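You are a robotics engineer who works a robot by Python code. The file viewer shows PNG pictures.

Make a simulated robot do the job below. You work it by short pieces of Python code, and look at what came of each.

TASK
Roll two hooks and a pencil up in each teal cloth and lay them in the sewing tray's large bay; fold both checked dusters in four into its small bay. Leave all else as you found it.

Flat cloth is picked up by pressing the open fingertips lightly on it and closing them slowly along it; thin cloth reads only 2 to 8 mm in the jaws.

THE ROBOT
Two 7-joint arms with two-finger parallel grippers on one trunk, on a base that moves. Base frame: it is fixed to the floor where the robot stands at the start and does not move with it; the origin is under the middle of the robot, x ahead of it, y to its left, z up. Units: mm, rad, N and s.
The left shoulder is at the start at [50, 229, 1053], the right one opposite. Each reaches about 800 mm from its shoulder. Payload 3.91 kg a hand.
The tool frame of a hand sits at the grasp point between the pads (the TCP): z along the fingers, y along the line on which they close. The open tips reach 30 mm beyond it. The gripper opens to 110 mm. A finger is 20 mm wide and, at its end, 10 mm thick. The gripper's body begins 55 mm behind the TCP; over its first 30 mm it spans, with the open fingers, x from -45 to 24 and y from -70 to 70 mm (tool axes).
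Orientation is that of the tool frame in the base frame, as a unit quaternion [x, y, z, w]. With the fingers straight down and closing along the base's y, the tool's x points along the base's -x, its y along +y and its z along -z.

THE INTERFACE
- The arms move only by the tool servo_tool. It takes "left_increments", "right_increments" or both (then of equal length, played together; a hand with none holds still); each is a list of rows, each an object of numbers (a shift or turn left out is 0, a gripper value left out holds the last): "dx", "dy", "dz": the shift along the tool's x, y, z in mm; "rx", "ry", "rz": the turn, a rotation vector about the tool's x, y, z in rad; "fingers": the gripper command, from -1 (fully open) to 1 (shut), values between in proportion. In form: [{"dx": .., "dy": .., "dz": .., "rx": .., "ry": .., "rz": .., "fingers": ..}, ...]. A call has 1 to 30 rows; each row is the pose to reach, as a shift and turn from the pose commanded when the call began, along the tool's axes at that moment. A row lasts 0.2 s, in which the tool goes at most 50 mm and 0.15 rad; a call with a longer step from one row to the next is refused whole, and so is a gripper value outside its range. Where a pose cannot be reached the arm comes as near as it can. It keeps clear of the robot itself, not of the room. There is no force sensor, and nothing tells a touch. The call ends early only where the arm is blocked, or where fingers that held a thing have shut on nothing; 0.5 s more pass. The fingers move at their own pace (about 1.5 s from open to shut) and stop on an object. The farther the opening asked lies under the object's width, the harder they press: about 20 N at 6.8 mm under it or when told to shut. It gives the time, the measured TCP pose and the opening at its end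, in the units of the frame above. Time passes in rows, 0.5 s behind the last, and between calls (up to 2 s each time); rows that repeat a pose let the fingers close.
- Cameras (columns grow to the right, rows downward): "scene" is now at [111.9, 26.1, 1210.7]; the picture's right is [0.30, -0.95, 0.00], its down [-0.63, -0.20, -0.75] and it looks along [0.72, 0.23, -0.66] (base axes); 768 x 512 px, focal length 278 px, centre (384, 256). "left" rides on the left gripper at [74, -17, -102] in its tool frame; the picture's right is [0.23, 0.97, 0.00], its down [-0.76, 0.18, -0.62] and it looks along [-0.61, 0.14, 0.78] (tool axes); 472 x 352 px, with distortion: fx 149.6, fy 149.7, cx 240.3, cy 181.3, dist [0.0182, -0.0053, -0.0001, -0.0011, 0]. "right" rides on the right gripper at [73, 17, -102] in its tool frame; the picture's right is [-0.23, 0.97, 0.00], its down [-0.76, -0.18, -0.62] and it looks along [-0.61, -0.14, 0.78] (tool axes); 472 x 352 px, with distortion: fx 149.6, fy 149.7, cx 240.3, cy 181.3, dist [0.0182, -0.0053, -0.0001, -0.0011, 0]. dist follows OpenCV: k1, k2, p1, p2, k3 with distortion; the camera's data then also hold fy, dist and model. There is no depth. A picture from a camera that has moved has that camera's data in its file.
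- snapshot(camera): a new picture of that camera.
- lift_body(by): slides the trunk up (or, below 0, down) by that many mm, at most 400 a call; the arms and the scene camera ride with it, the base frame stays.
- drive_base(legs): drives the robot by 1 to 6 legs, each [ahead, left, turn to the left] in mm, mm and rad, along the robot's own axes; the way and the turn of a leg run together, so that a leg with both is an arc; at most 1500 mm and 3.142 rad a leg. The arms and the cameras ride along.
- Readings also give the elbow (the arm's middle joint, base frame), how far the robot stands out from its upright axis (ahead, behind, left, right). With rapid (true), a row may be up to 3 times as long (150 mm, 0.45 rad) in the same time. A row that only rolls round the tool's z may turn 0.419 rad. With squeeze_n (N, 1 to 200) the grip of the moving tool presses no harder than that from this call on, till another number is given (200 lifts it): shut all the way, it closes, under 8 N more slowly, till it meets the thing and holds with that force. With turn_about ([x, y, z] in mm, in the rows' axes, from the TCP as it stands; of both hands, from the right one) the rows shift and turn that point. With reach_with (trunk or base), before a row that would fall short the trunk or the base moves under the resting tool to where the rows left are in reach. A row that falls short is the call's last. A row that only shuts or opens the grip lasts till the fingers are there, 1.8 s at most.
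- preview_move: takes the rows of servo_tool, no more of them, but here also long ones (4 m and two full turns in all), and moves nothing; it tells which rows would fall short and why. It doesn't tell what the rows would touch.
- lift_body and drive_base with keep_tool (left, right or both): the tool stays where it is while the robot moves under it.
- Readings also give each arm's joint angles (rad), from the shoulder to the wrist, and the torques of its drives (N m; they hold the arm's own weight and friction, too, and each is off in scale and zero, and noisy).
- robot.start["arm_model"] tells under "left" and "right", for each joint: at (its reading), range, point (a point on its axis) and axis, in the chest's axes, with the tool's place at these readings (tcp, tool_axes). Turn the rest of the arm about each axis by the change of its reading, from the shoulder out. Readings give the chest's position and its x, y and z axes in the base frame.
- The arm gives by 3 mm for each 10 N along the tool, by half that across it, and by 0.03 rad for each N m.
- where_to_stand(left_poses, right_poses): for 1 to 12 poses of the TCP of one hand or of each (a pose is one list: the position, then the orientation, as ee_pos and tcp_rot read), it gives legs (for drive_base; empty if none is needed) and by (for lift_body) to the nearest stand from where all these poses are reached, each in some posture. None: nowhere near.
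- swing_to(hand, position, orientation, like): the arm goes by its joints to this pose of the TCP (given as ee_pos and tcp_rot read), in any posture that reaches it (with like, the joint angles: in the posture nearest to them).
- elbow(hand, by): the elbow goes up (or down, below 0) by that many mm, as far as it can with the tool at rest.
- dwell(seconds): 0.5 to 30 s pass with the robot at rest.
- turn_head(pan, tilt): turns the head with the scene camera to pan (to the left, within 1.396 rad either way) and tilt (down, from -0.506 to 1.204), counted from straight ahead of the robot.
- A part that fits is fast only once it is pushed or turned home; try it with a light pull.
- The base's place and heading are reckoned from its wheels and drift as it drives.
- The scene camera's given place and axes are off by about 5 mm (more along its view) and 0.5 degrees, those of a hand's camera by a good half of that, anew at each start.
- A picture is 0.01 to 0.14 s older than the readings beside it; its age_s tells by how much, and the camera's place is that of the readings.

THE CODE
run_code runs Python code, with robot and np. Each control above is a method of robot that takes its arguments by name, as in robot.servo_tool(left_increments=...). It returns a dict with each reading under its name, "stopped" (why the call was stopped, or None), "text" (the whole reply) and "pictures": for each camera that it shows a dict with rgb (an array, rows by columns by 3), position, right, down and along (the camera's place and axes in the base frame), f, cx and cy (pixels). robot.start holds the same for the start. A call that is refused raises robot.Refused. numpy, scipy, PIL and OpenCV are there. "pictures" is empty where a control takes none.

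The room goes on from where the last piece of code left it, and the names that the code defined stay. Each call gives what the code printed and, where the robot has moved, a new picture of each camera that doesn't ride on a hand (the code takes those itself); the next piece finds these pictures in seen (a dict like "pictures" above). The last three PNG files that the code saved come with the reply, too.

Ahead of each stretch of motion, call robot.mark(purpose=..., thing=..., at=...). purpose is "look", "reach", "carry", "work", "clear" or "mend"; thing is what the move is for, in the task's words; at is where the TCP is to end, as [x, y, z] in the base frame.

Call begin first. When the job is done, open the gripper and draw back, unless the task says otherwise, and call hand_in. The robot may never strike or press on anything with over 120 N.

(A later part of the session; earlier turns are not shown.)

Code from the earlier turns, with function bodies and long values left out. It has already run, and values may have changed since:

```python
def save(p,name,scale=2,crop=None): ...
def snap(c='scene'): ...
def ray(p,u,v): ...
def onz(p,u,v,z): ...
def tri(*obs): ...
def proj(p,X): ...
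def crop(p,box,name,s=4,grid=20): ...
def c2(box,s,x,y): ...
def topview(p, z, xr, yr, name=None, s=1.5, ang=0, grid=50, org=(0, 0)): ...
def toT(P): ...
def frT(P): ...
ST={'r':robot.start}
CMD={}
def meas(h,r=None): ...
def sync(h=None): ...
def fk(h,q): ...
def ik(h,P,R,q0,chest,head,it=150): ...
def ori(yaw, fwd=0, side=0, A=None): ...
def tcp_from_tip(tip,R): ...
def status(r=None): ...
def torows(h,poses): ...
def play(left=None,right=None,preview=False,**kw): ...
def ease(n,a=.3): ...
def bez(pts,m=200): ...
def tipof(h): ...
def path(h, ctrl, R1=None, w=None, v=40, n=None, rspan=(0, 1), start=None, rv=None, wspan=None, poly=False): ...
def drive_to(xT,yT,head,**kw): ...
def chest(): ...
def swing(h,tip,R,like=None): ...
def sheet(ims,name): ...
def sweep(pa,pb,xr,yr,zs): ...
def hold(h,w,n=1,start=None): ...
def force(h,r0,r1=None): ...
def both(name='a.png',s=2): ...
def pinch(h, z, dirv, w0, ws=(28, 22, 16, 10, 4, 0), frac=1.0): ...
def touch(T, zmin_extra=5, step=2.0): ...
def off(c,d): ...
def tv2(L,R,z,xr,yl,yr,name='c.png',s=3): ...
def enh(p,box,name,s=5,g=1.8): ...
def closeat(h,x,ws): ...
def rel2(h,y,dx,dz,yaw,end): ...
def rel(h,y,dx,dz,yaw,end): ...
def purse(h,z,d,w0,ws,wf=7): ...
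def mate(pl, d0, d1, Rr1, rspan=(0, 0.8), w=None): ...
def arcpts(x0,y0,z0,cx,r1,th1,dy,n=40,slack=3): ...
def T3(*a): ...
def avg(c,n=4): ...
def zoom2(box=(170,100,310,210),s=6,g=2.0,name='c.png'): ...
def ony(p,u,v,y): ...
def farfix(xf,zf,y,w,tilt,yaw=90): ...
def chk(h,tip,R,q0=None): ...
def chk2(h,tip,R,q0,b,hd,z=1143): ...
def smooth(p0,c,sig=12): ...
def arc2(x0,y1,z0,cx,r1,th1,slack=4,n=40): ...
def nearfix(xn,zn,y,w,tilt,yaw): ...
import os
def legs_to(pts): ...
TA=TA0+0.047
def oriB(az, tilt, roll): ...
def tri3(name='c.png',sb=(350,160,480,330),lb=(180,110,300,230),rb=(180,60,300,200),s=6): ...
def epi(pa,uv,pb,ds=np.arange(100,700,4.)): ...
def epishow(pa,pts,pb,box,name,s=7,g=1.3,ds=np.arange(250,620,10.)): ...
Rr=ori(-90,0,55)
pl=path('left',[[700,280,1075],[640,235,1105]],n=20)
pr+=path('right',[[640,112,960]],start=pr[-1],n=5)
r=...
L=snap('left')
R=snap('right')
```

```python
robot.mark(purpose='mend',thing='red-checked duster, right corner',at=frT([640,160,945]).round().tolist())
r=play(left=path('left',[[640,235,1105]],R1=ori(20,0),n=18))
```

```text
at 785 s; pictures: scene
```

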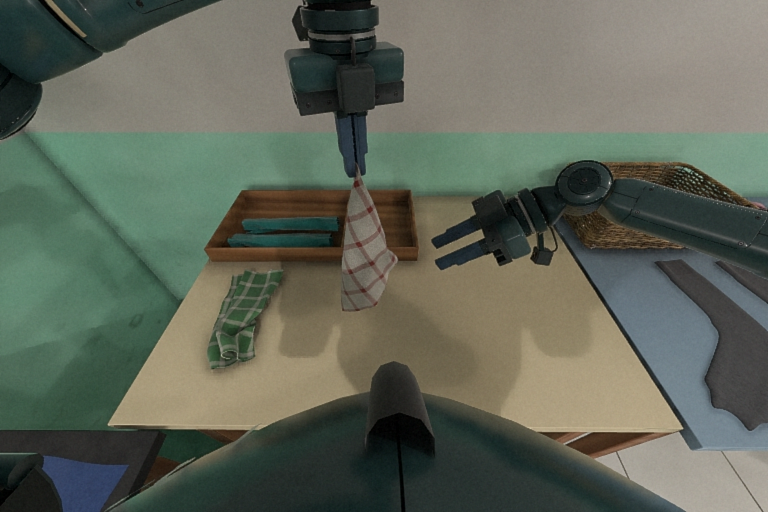

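```python
S,L,R=tri3('c.png',sb=(335,150,455,330),lb=(180,50,300,200),rb=(180,70,300,220),s=5)
```

```text
at 785 s; pictures: c.png
```

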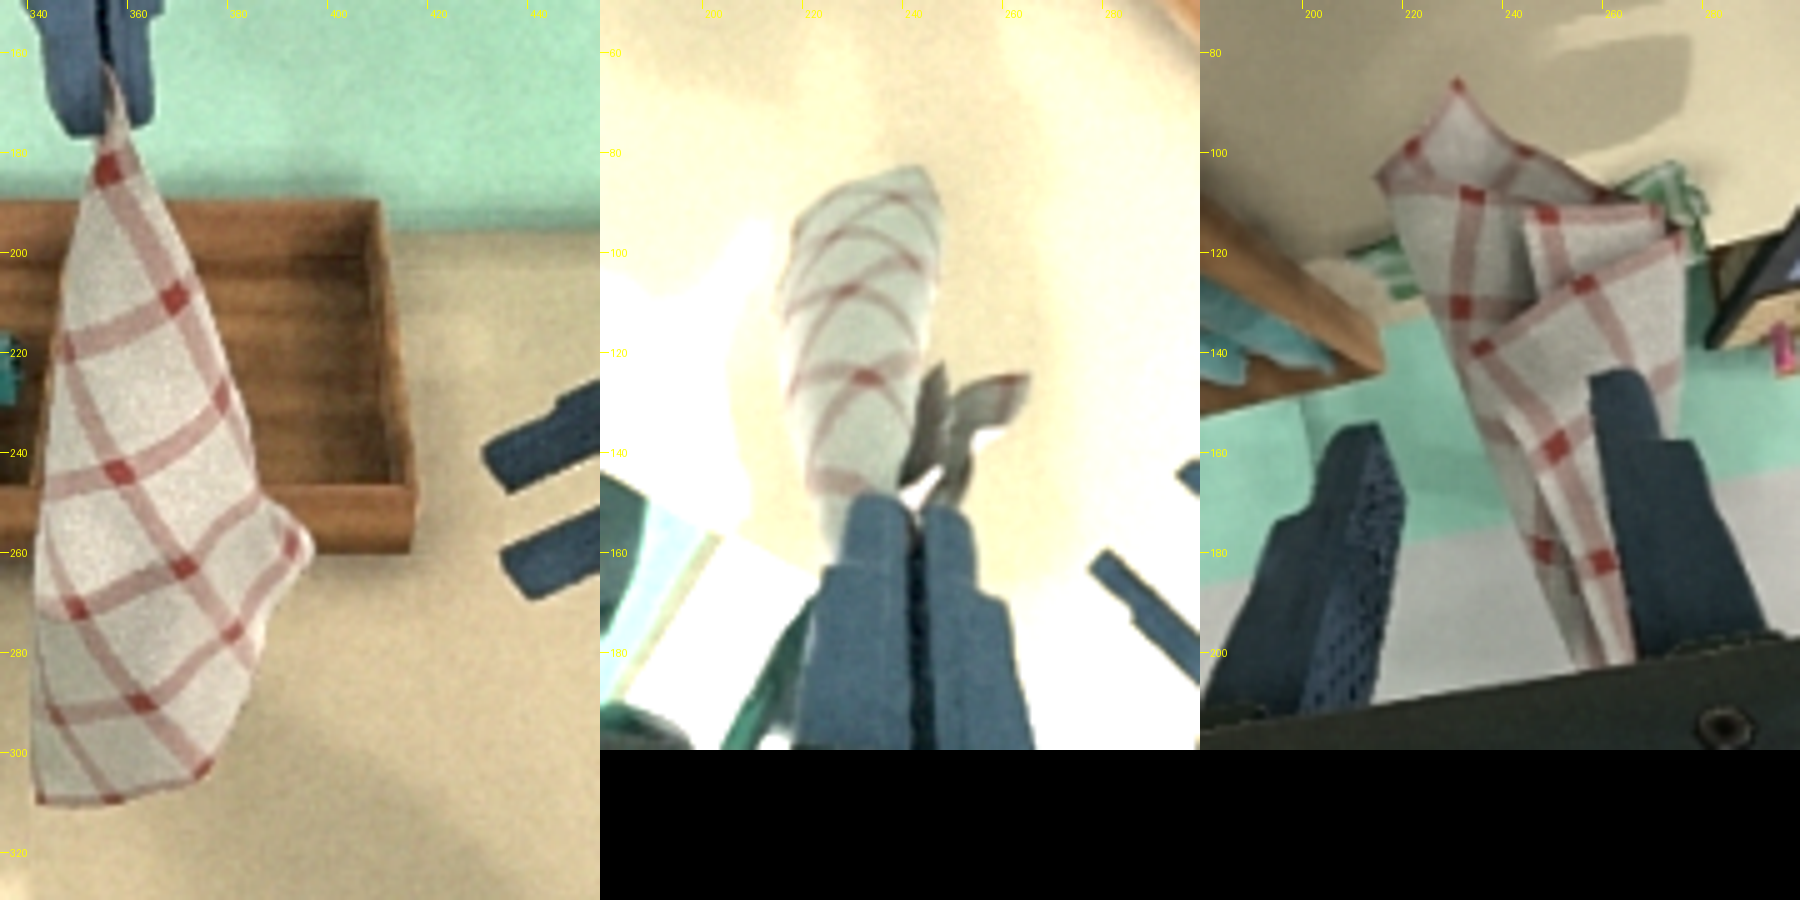

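```python
p,R_=meas('right');M=R_.as_matrix();w=ST['r']['right_grip_width']
for s_ in (1,-1):
    t=p+30*M[:,2]+s_*(w/2+5)*M[:,1];print('finger',toT(t).round(),proj(S,t[None]).round(1),proj(L,t[None]).round(1))
S=avg('scene',4);R=avg('right',4);L=avg('left',4)
enh(S,(365,225,455,295),'l.png',10,1.5);enh(R,(215,105,295,195),'r.png',10,1.5);sheet(['l.png','r.png'],'c.png');os.remove('l.png');os.remove('r.png')
enh(L,(230,110,310,190),'zl.png',9,1.2)
```

```text
finger [616. 112. 960.] [[434.5 265.9]] [[282.2 159.8]]
finger [666. 112. 960.] [[431.1 244.8]] [[300.  141.1]]
at 785 s; pictures: c.png, zl.png
```

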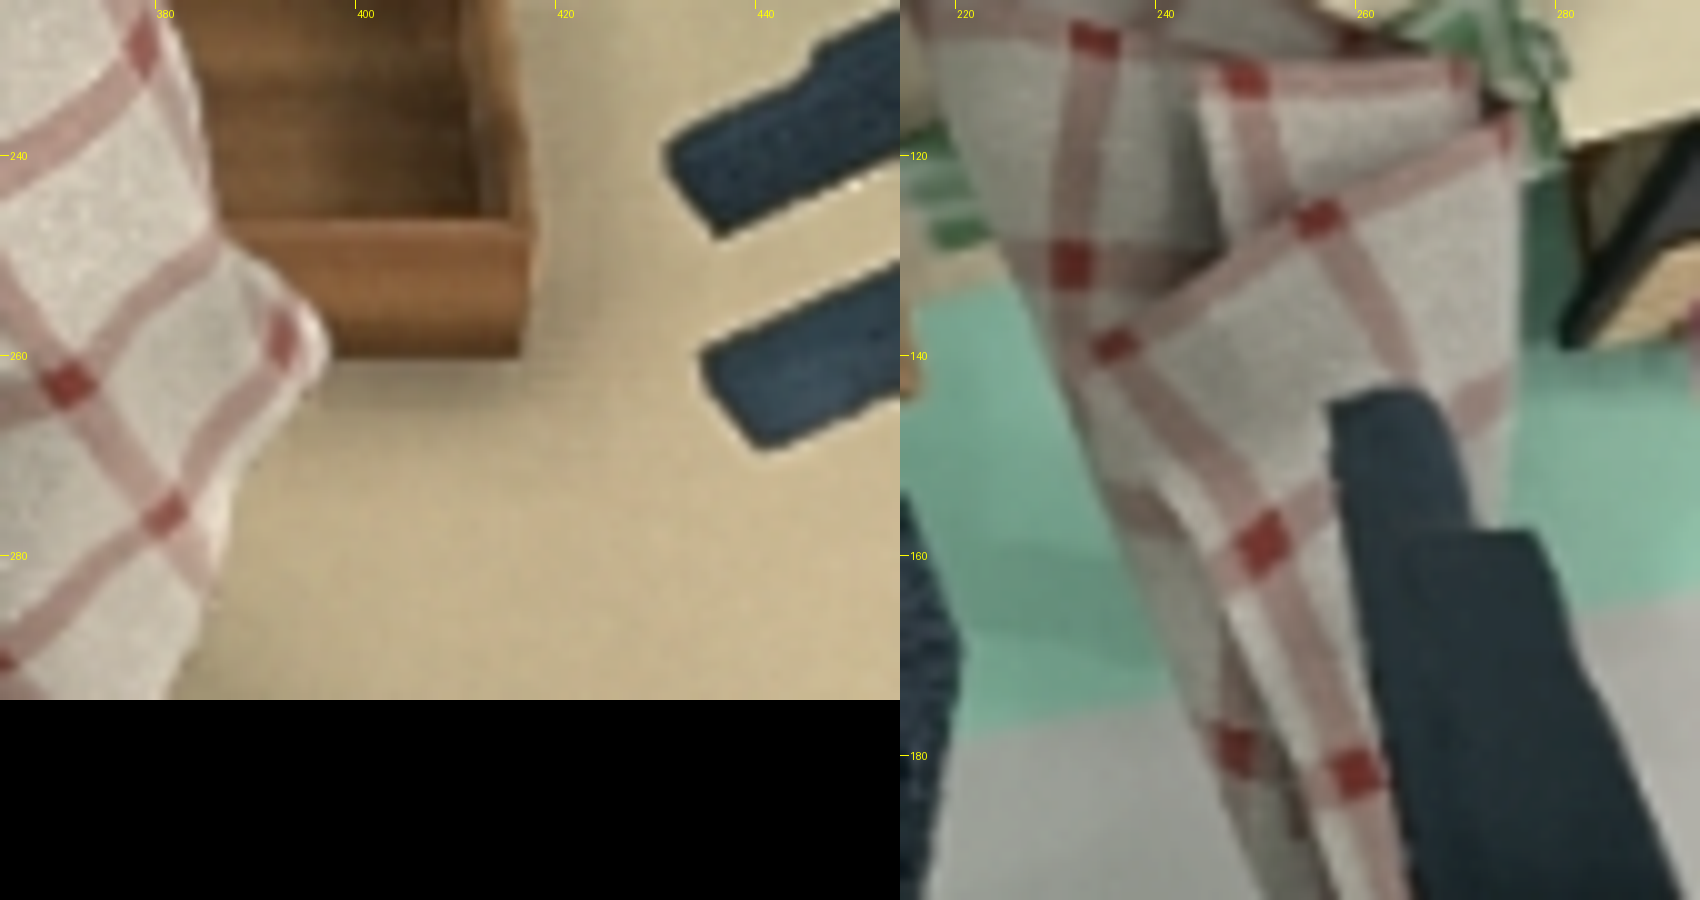

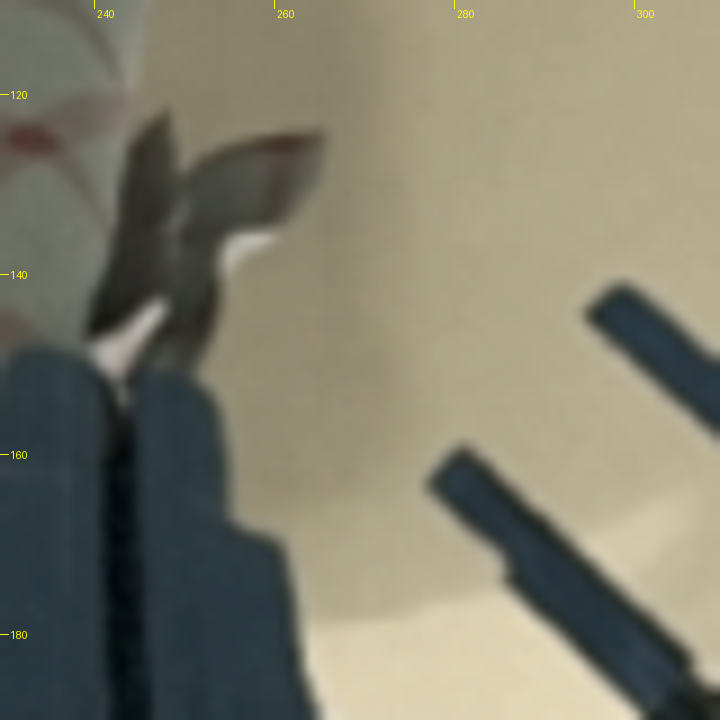

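```python
dS=np.array([-2.7,1.3]);dL=np.array([3.3,-1.7])
def T2(pa,a,da,pb,b,nm):
    x,e=tri((pa,)+tuple(np.array(a)+da),(pb,)+b);print(nm,toT(x).round(1),e,'tool',(M.T@(x-p)).round(1));return x
c0=T2(L,(265.5,124.5),dL,R,(232.5,141.5),'corner')
s0=T2(L,(260.5,126),dL,R,(236,139),'sq corner')
s1=T2(S,(393,258.5),dS,R,(250.5,158.5),'sq hem2')
h1=T2(L,(260,136),dL,R,(241,155),'hem bend')
h1b=T2(S,(397,258),dS,R,(242,157),'hem bend S')
s2=T2(L,(249,130),dL,R,(256,126.5),'sq side2')
b0=T2(L,(248,122.5),dL,R,(244.5,112),'corner B')
```

```text
corner [654.6 175.2 928.7] [0.4, 0.4] tool [-10.5 -13.8  99.8]
sq corner [647.9 180.6 925.4] [2.1, 2.1] tool [-10.9  -7.1 106.1]
sq hem2 [634.1 183.6 956. ] [0.8, 0.8] tool [-37.7   6.7  91.1]
hem bend [641.  177.1 950.7] [5.9, 5.9] tool [-29.6  -0.2  88.7]
hem bend S [643.7 176.6 950.6] [3.0, 3.0] tool [-29.2  -2.9  88.4]
sq side2 [620.5 191.8 910.6] [2.2, 2.2] tool [ -5.2  20.3 123.8]
corner B [630.1 197.1 884.8] [1.3, 1.3] tool [ 13.   10.7 142.9]
at 785 s; pictures: none, as the robot has not moved
```

```python
r=play(left=path('left',[[640,235,1105]],R1=ori(-40,0),n=16),right=path('right',[[595,150,968]],n=16));status()
```

```text
left tipT [ 640.5  234.9 1105.1] w 2.0 err [ 0.5 -0.1  0.1] 0.0 q [ 1.9   0.33 -1.43  1.52  1.88 -1.83 -2.59] tq [17.9, 0.64, 5.72, -1.99, -0.08, 0.17, 0.1]
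right tipT [595.5 150.2 968.8] w 39.8 err [0.4 0.2 0.7] 0.003 q [ 1.37  0.99 -1.5   2.06  2.05 -0.74 -0.79] tq [10.66, -0.35, 6.42, 0.74, 0.38, 0.87, 0.06]
t 788.4 stopped None base [153.0, 230.1, 0.225] chest [152.3, 231.0, 1144.4] out [540.0, 300.0, 370.0, 540.0]
at 788 s; pictures: scene
```

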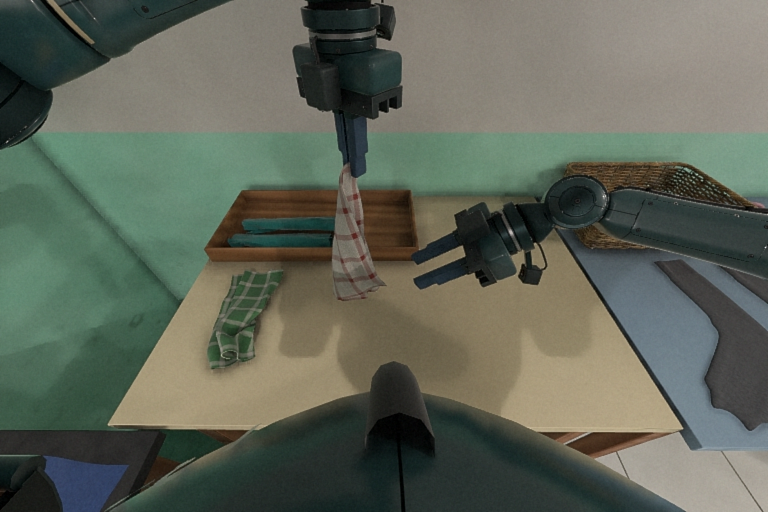

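```python
S=snap('scene');R=snap('right');L=snap('left')
enh(S,(335,225,435,315),'l.png',9,1.5);enh(R,(195,85,295,185),'r.png',9,1.5);sheet(['l.png','r.png'],'c.png');os.remove('l.png');os.remove('r.png')
enh(L,(230,90,320,170),'zl.png',9,1.2)
p,R_=meas('right');M=R_.as_matrix();w=ST['r']['right_grip_width']
for s_ in (1,-1):
    t=p+30*M[:,2]+s_*(w/2+5)*M[:,1];print('finger',toT(t).round(),proj(S,t[None]).round(1),proj(L,t[None]).round(1))
```

```text
finger [571. 150. 969.] [[413.2 284.5]] [[299.1 131.6]]
finger [620. 150. 969.] [[411.2 260.1]] [[292.1 104.5]]
at 788 s; pictures: c.png, zl.png
```

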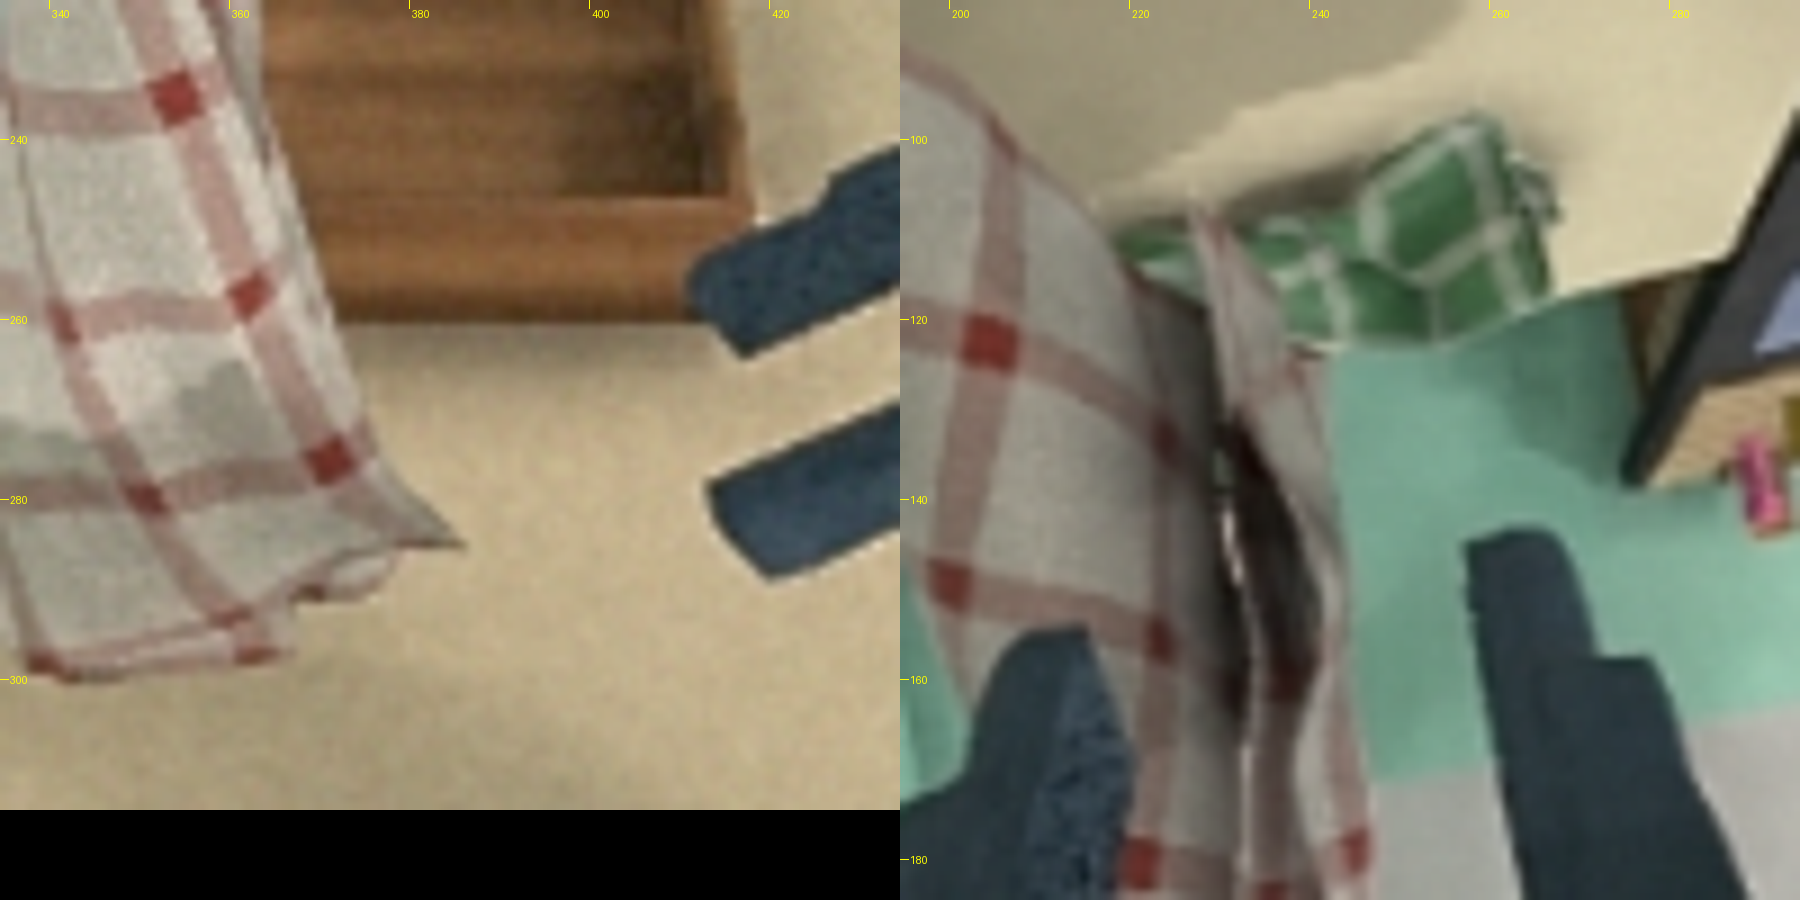

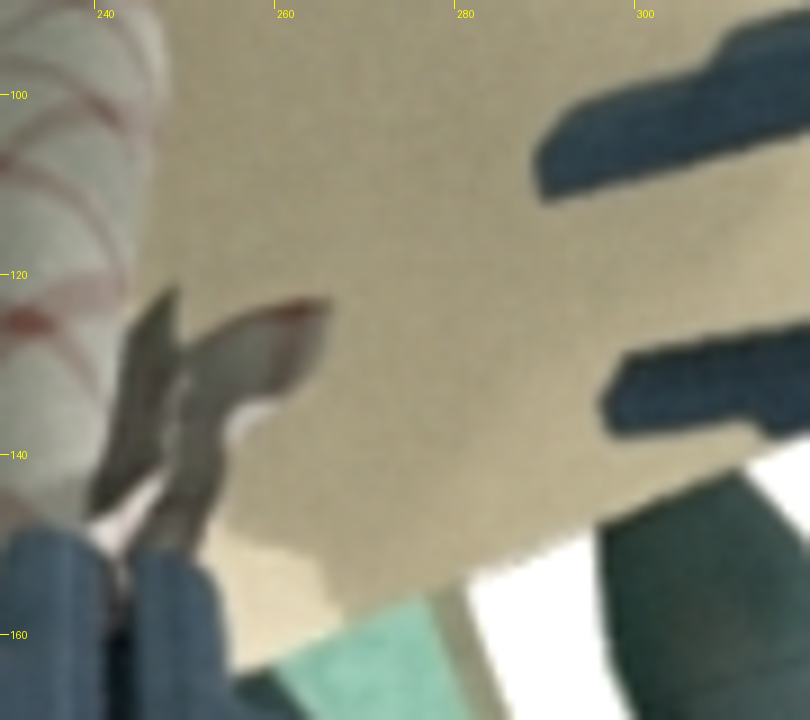

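```python
dS=np.array([-2.8,1.1]);dL=np.array([1.6,-2.0])
def T3(a,b,nm):
    x,e=tri((S,)+tuple(np.array(a)+dS),(L,)+tuple(np.array(b)+dL));print(nm,toT(x).round(1),e,'tool',(M.T@(x-p)).round(1),'in R',proj(R,x[None]).round(1));return x
T3((386,285.3),(266.5,123),'tip=corner');T3((386,285.3),(261,133),'tip=bend');T3((378,287),(266.5,123),'corner2');T3((376,274),(255,136),'hem')
T2(S,(386,285.3),dS,R,(243,151),'tip SR');T2(L,(266.5,123),dL,R,(240,124),'corner LR');T2(L,(261,133),dL,R,(243,151),'bend LR');T2(L,(249,121.5),dL,R,(226,105),'B LR');
```

```text
tip=corner [599.1 194.1 927.3] [1.2, 1.2] tool [ 9.  -3.5 89.7] in R [[236.  129.1]]
tip=bend [590.  202.5 939.3] [7.3, 7.3] tool [-5.7  5.6 89.7] in R [[245.4 138.3]]
corner2 [597.8 200.7 924.9] [7.9, 7.9] tool [ 7.2 -2.2 96.5] in R [[237.5 128.4]]
hem [597.5 216.3 958.6] [5.2, 5.2] tool [-29.4  -1.9  90. ] in R [[243.7 154.8]]
tip SR [589.7 195.3 951.5] [7.5, 7.5] tool [-11.6   5.9  76.8]
corner LR [594.9 193.1 921.7] [2.2, 2.2] tool [14.2  0.7 92. ]
bend LR [596.4 209.3 954.3] [0.5, 0.5] tool [-21.9  -0.8  86.8]
B LR [607.6 225.4 882. ] [3.1, 3.1] tool [ 28.3 -11.9 141.3]
at 788 s; pictures: none, as the robot has not moved
```

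```python
p,R_=CMD['right'];M=R_.as_matrix()
tip=toT(p+M@np.array([-1,0,111.]));print(tip)
r=play(right=path('right',[tip],n=7))
S=snap('scene');R=snap('right')
enh(S,(335,245,435,325),'l.png',9,1.5);enh(R,(195,105,295,195),'r.png',9,1.5);sheet(['l.png','r.png'],'c.png');os.remove('l.png');os.remove('r.png')
```

```text
[595.         216.92489202 922.3594607 ]
at 790 s; pictures: scene, c.png
```

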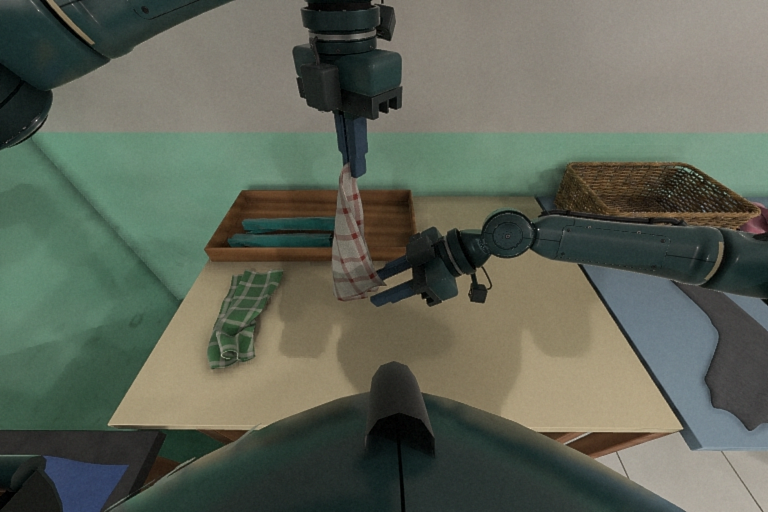

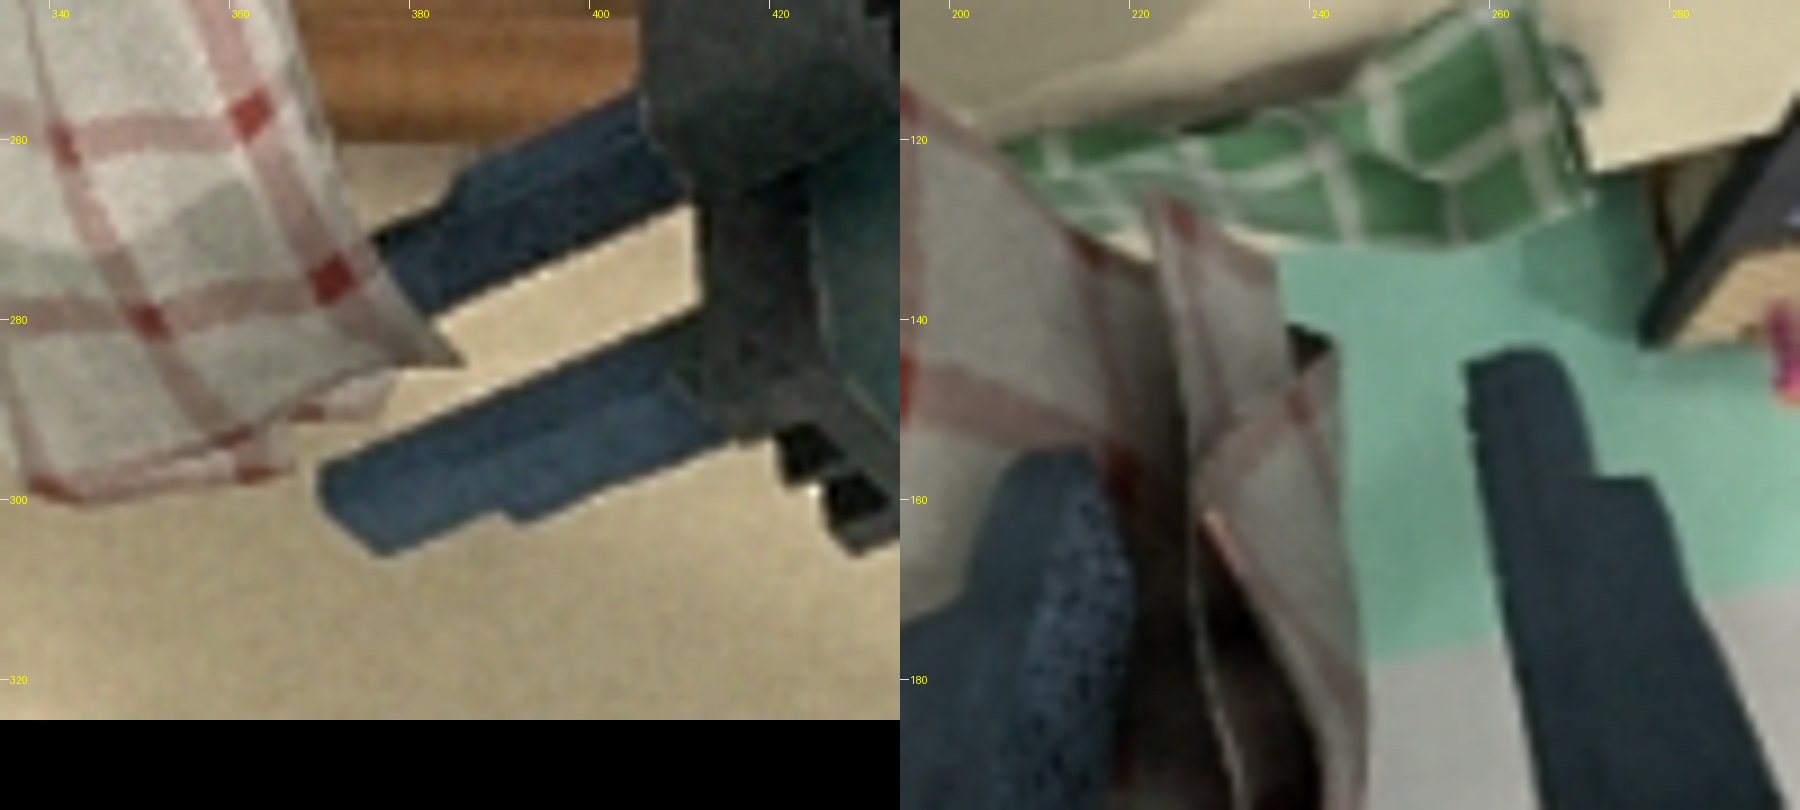

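```python
p,R_=CMD['right'];M=R_.as_matrix()
rows=path('right',[toT(p+M@np.array([1,-1,28.5]))],n=1)
for w in (28,16,6,0): rows+=hold('right',w,1,start=rows[-1])
r=play(right=rows);print(r['left_grip_width'],r['right_grip_width'],tipof('right'),np.linalg.norm(tipof('right')-tipof('left')))
if r['right_grip_width']>0.8:
    robot.mark(purpose='work',thing='red-checked duster (spread it)',at=frT([690,105,1085]).round().tolist())
    pr=path('right',[[610,135,950],[680,102,1060]],R1=ori(-90,0),n=23)
    pl=path('left',[[680,297,1060]],R1=ori(90,0),n=23)
    print([round(float(np.linalg.norm((a[0]+30*a[1].as_matrix()[:,2])-(b[0]+30*b[1].as_matrix()[:,2])))) for a,b in zip(pl,pr)])
    r=play(left=pl,right=pr,preview=True)
```

```text
2.0 2.0 [596.         215.12258752 922.40067331] 188.87462940921708
[188, 186, 184, 182, 179, 175, 172, 170, 168, 166, 166, 166, 166, 168, 170, 173, 177, 181, 185, 189, 191, 194, 195]
every row is in reach
at 792 s; pictures: scene
```

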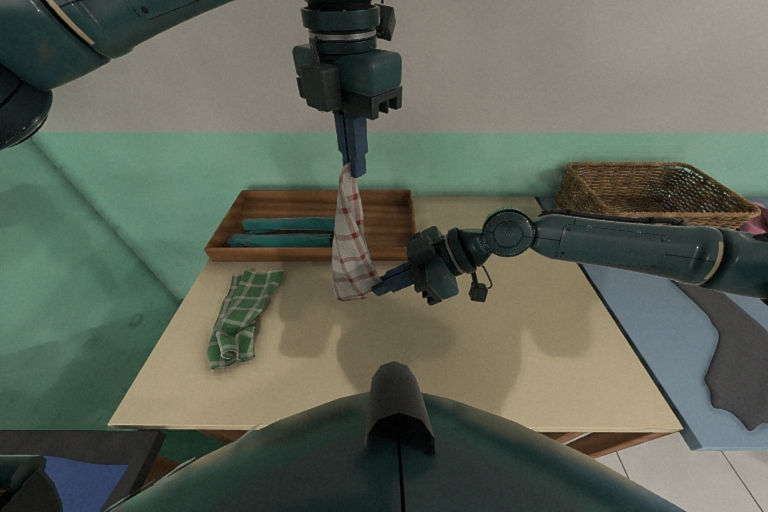

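```python
r0=ST['r'];r=play(left=pl,right=pr);status()
S=snap('scene');enh(S,(280,140,490,320),'s.png',6,1.7);L,R=zoom2((170,70,310,200),6,1.7,'c.png')
```

```text
left tipT [ 680.6  296.9 1060.2] w 2.0 err [ 0.6 -0.2  0.2] 0.003 q [ 1.96  0.47 -1.69  1.52  1.92 -1.65 -0.53] tq [18.41, -0.75, 5.65, -2.64, -0.11, 0.1, 0.1]
right tipT [ 681.   101.7 1060.7] w 2.0 err [ 1.  -0.3  0.7] 0.007 q [ 1.96  0.44 -1.69  1.5   1.92 -1.65 -0.5 ] tq [14.84, -1.25, 6.29, -1.92, 0.04, 0.23, 0.12]
t 797.2 stopped None base [153.0, 230.1, 0.225] chest [152.4, 231.1, 1142.5] out [540.0, 300.0, 420.0, 410.0]
at 799 s; pictures: scene, s.png, c.png
```

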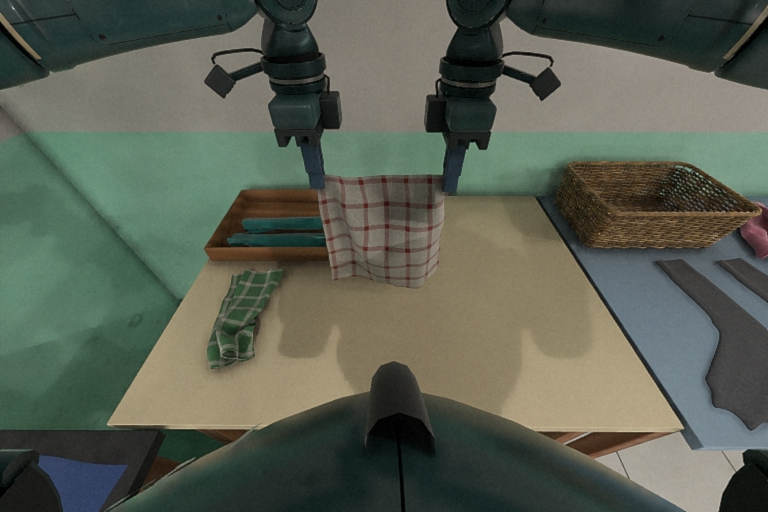

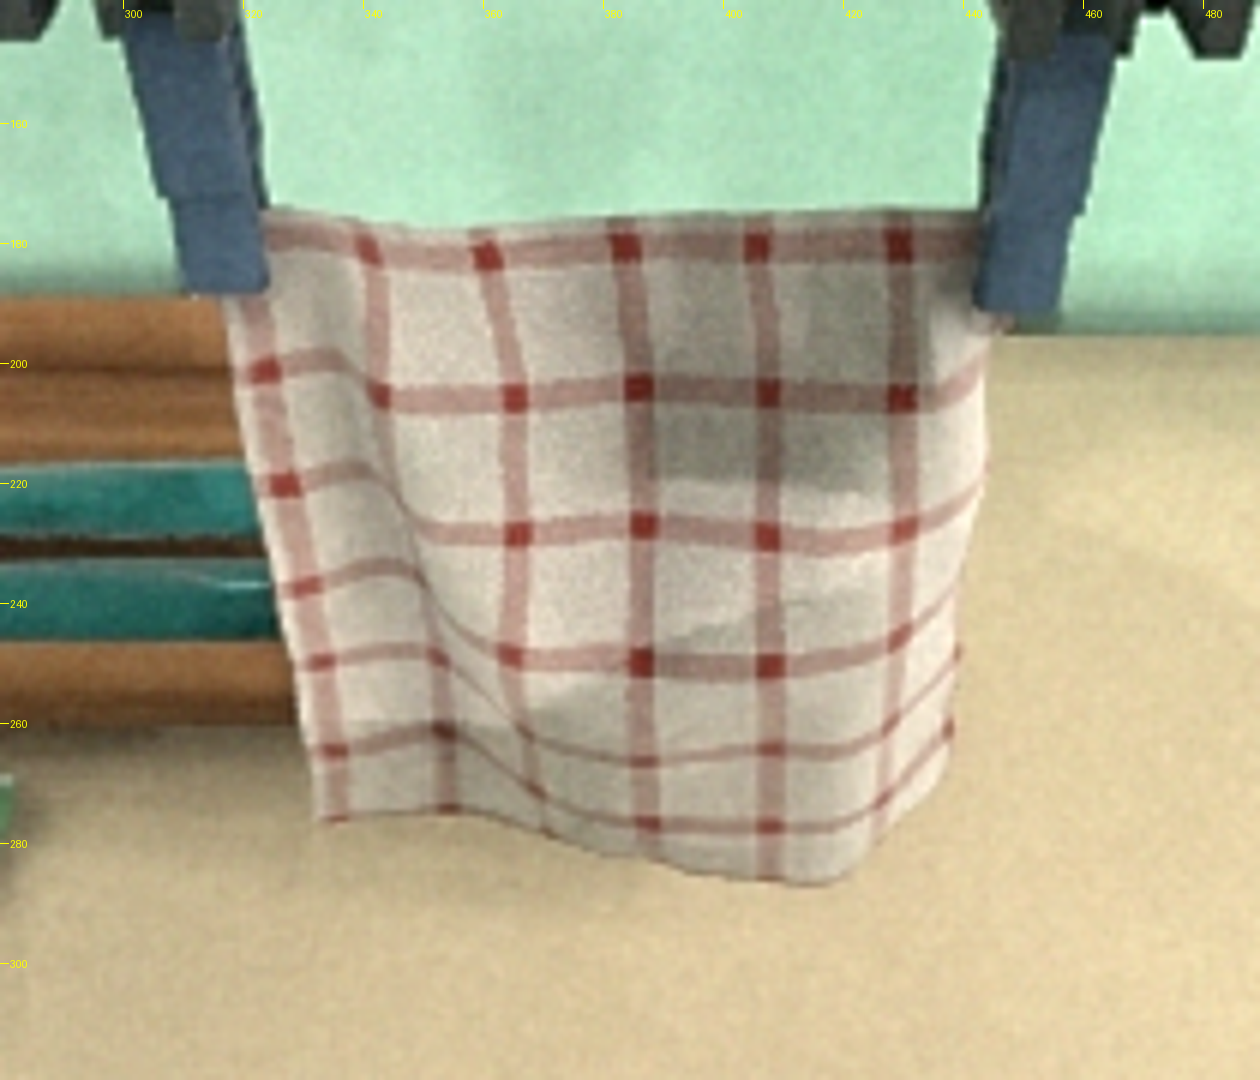

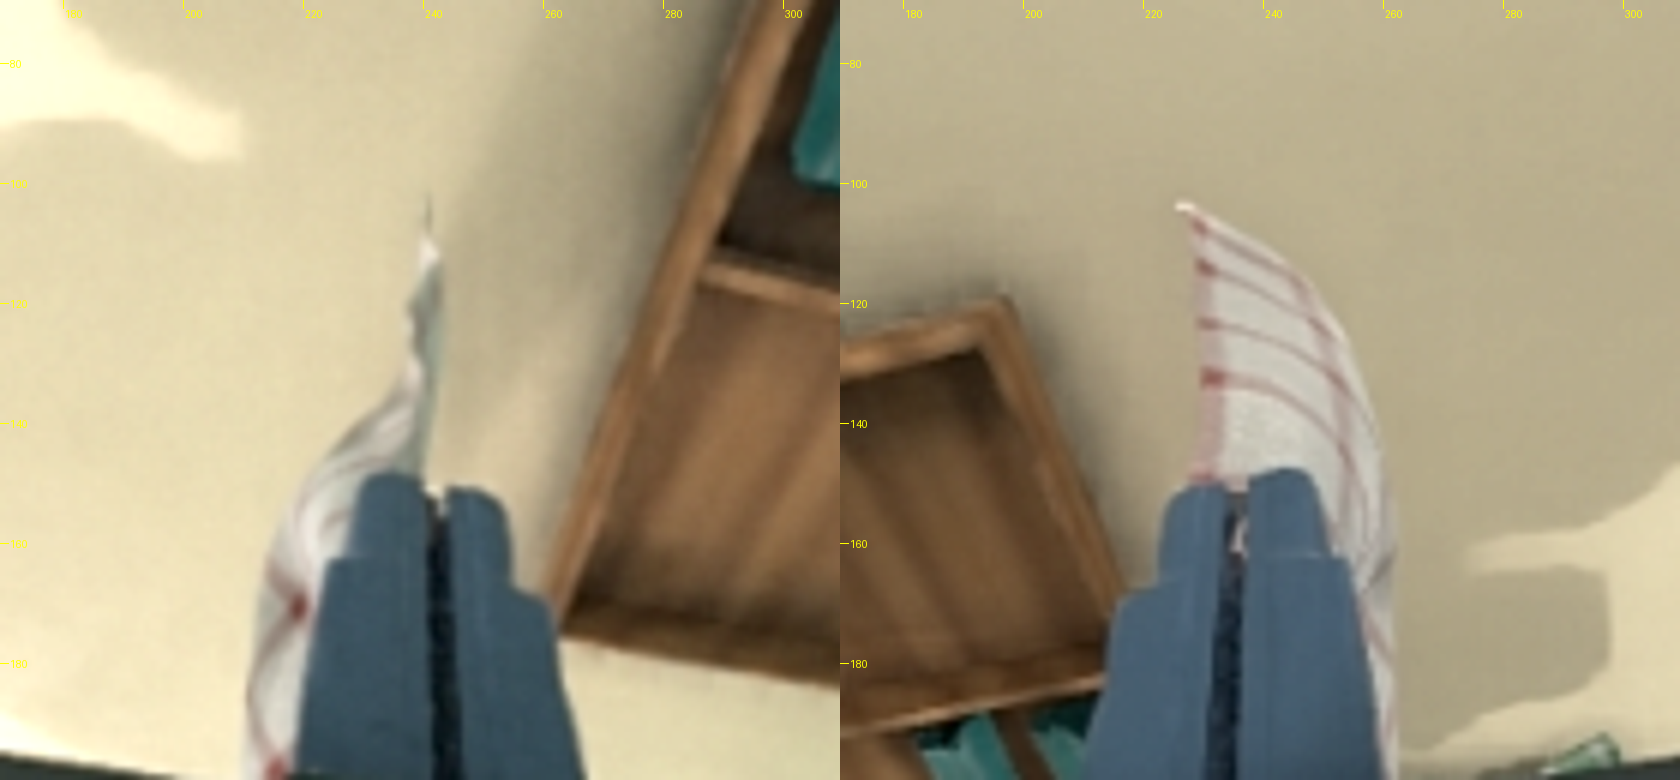

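```python
r0=ST['r']
r=play(left=path('left',[[600,304,1040]],n=9),right=path('right',[[600,95,1040]],n=9));status();print(force('left',r0),force('right',r0))
```

```text
left tipT [ 600.3  304.  1040.3] w 2.0 err [ 0.3 -0.1  0.3] 0.004 q [ 2.01  0.61 -1.71  1.89  1.94 -1.57 -0.32] tq [16.69, -0.7, 5.91, -2.31, 0.01, 0.01, 0.18]
right tipT [ 600.8   95.1 1040.1] w 2.0 err [0.8 0.2 0.1] 0.007 q [ 1.99  0.57 -1.68  1.88  1.94 -1.58 -0.28] tq [12.06, -1.1, 6.04, -2.4, -0.01, 0.25, 0.01]
t 800.8 stopped None base [153.0, 230.1, 0.225] chest [152.4, 231.0, 1142.7] out [460.0, 300.0, 450.0, 440.0]
[-0.7  0.1 -0.6] [ 0.4  0.1 -2.5]
at 801 s; pictures: scene
```

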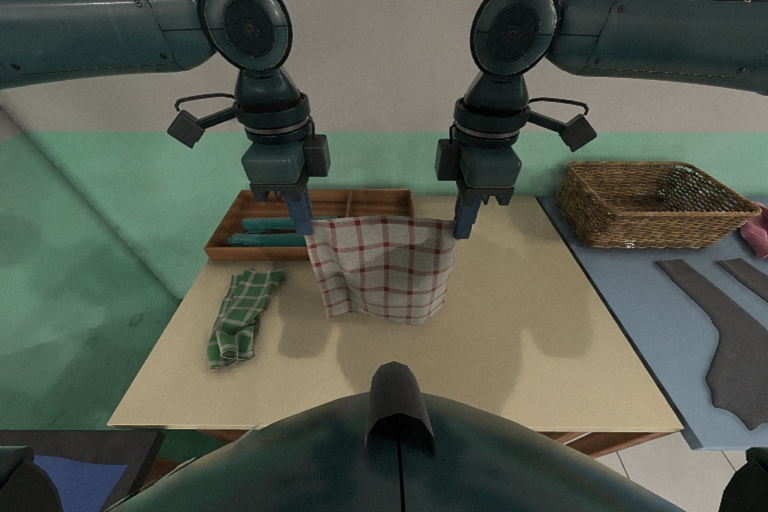

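```python
S=snap('scene');enh(S,(270,190,490,370),'s.png',6,1.7);L=snap('left');R=snap('right')
enh(L,(190,80,300,200),'l.png',7,1.3);enh(R,(190,80,300,200),'r.png',7,1.5);sheet(['l.png','r.png'],'c.png');os.remove('l.png');os.remove('r.png')
```

```text
at 802 s; pictures: s.png, c.png
```

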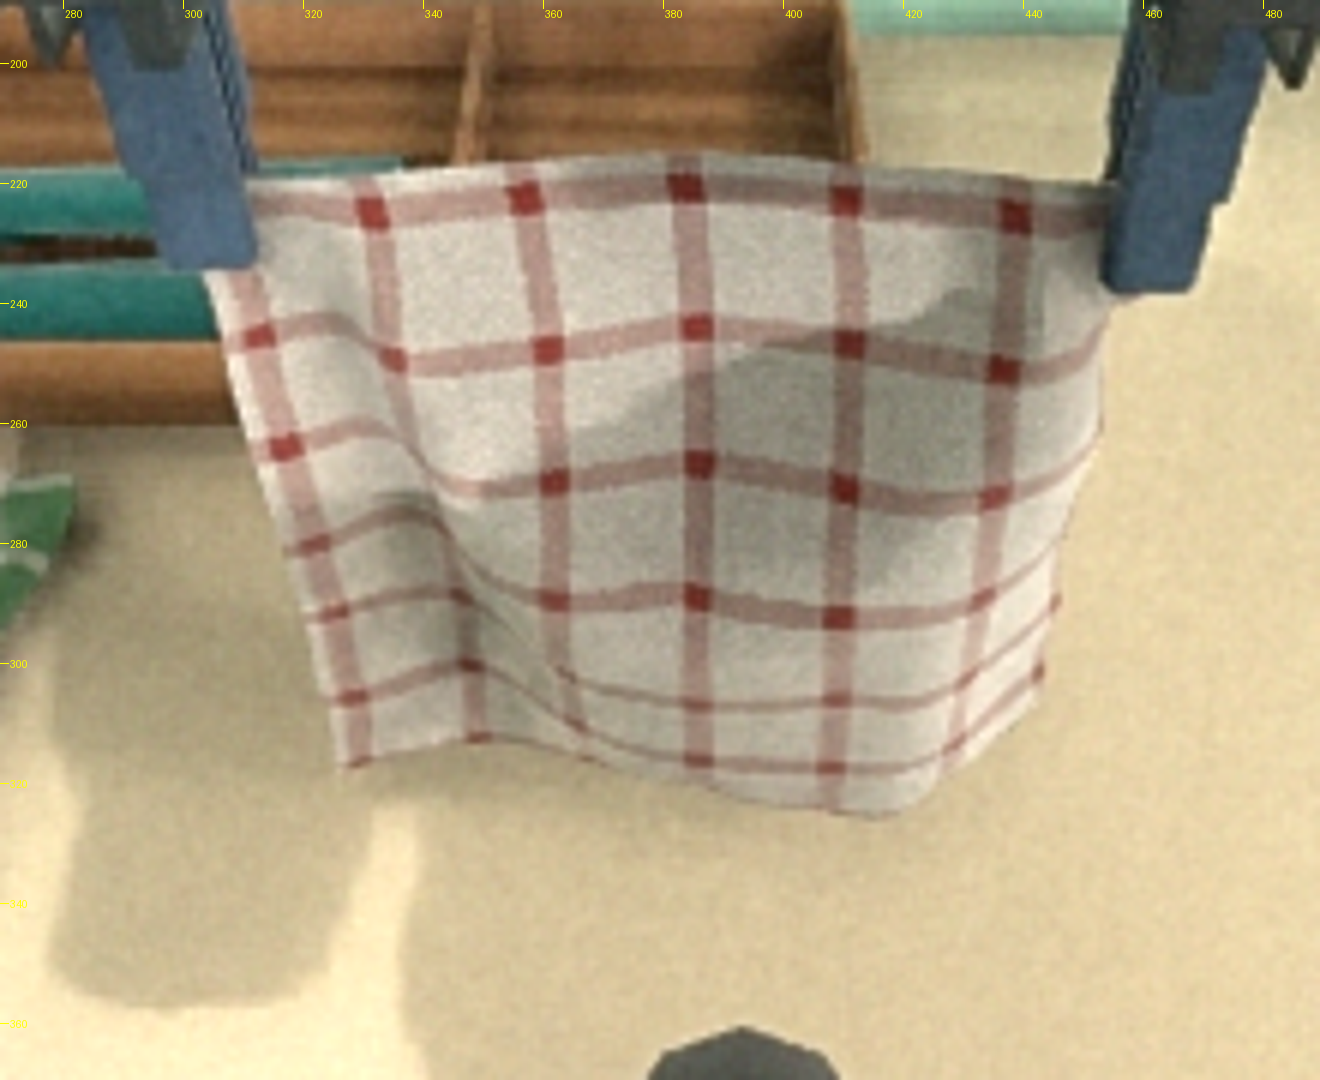

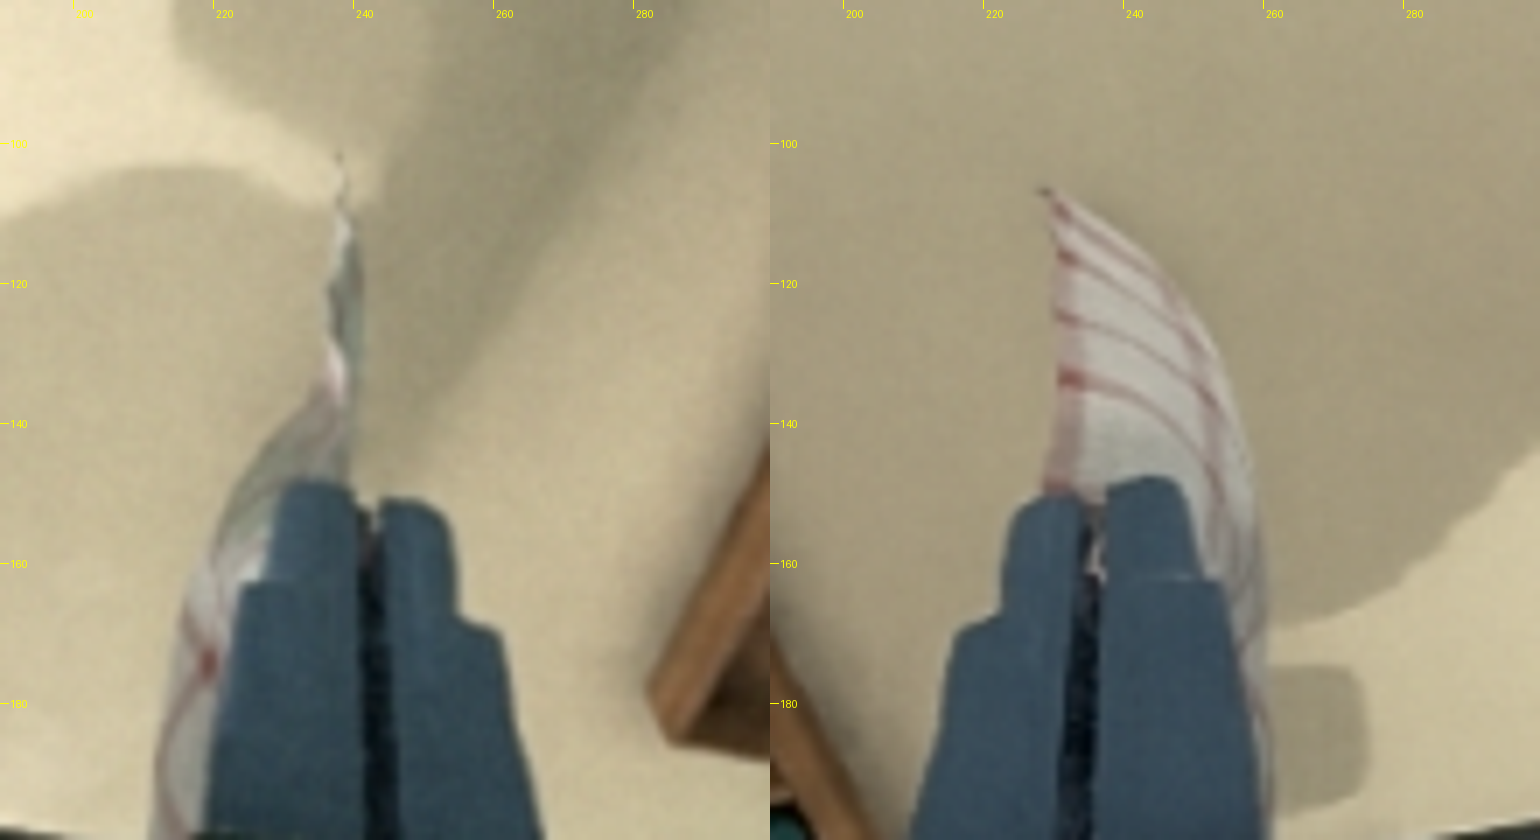

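```python
robot.mark(purpose='work',thing='red-checked duster (lay flat, first fold)',at=frT([520,306,866]).round().tolist())
r0=ST['r']
pl=path('left',[[690,306.5,1045],[745,306.5,1040],[715,306.5,1010]],n=10)
pr=path('right',[[690,92.5,1045],[745,92.5,1040],[715,92.5,1010]],n=10)
pl+=path('left',[[520,306.5,834]],start=pl[-1],n=14)
pr+=path('right',[[523,92.5,836]],start=pr[-1],n=14)
r=play(left=pl,right=pr);status()
S=avg('scene',4);topview(S,788,(470,780),(30,370),'t.png',3.5,ang=TA,grid=20);L,R=both('b.png')
```

```text
left tipT [520.5 306.3 833.9] w 2.0 err [ 0.5 -0.2 -0.1] 0.006 q [ 1.66  0.62 -2.    2.22  1.4  -1.23  0.03] tq [14.11, -0.62, 4.96, 1.64, -0.08, 0.03, 0.15]
right tipT [524.   92.3 836.1] w 2.0 err [ 1.  -0.3  0.1] 0.003 q [ 1.66  0.58 -1.98  2.19  1.41 -1.23  0.06] tq [11.5, -1.34, 5.44, 0.92, 0.05, 0.33, 0.0]
t 807.5 stopped None base [153.0, 230.1, 0.225] chest [152.4, 231.0, 1143.1] out [380.0, 300.0, 460.0, 450.0]
at 807 s; pictures: scene, t.png, b.png
```

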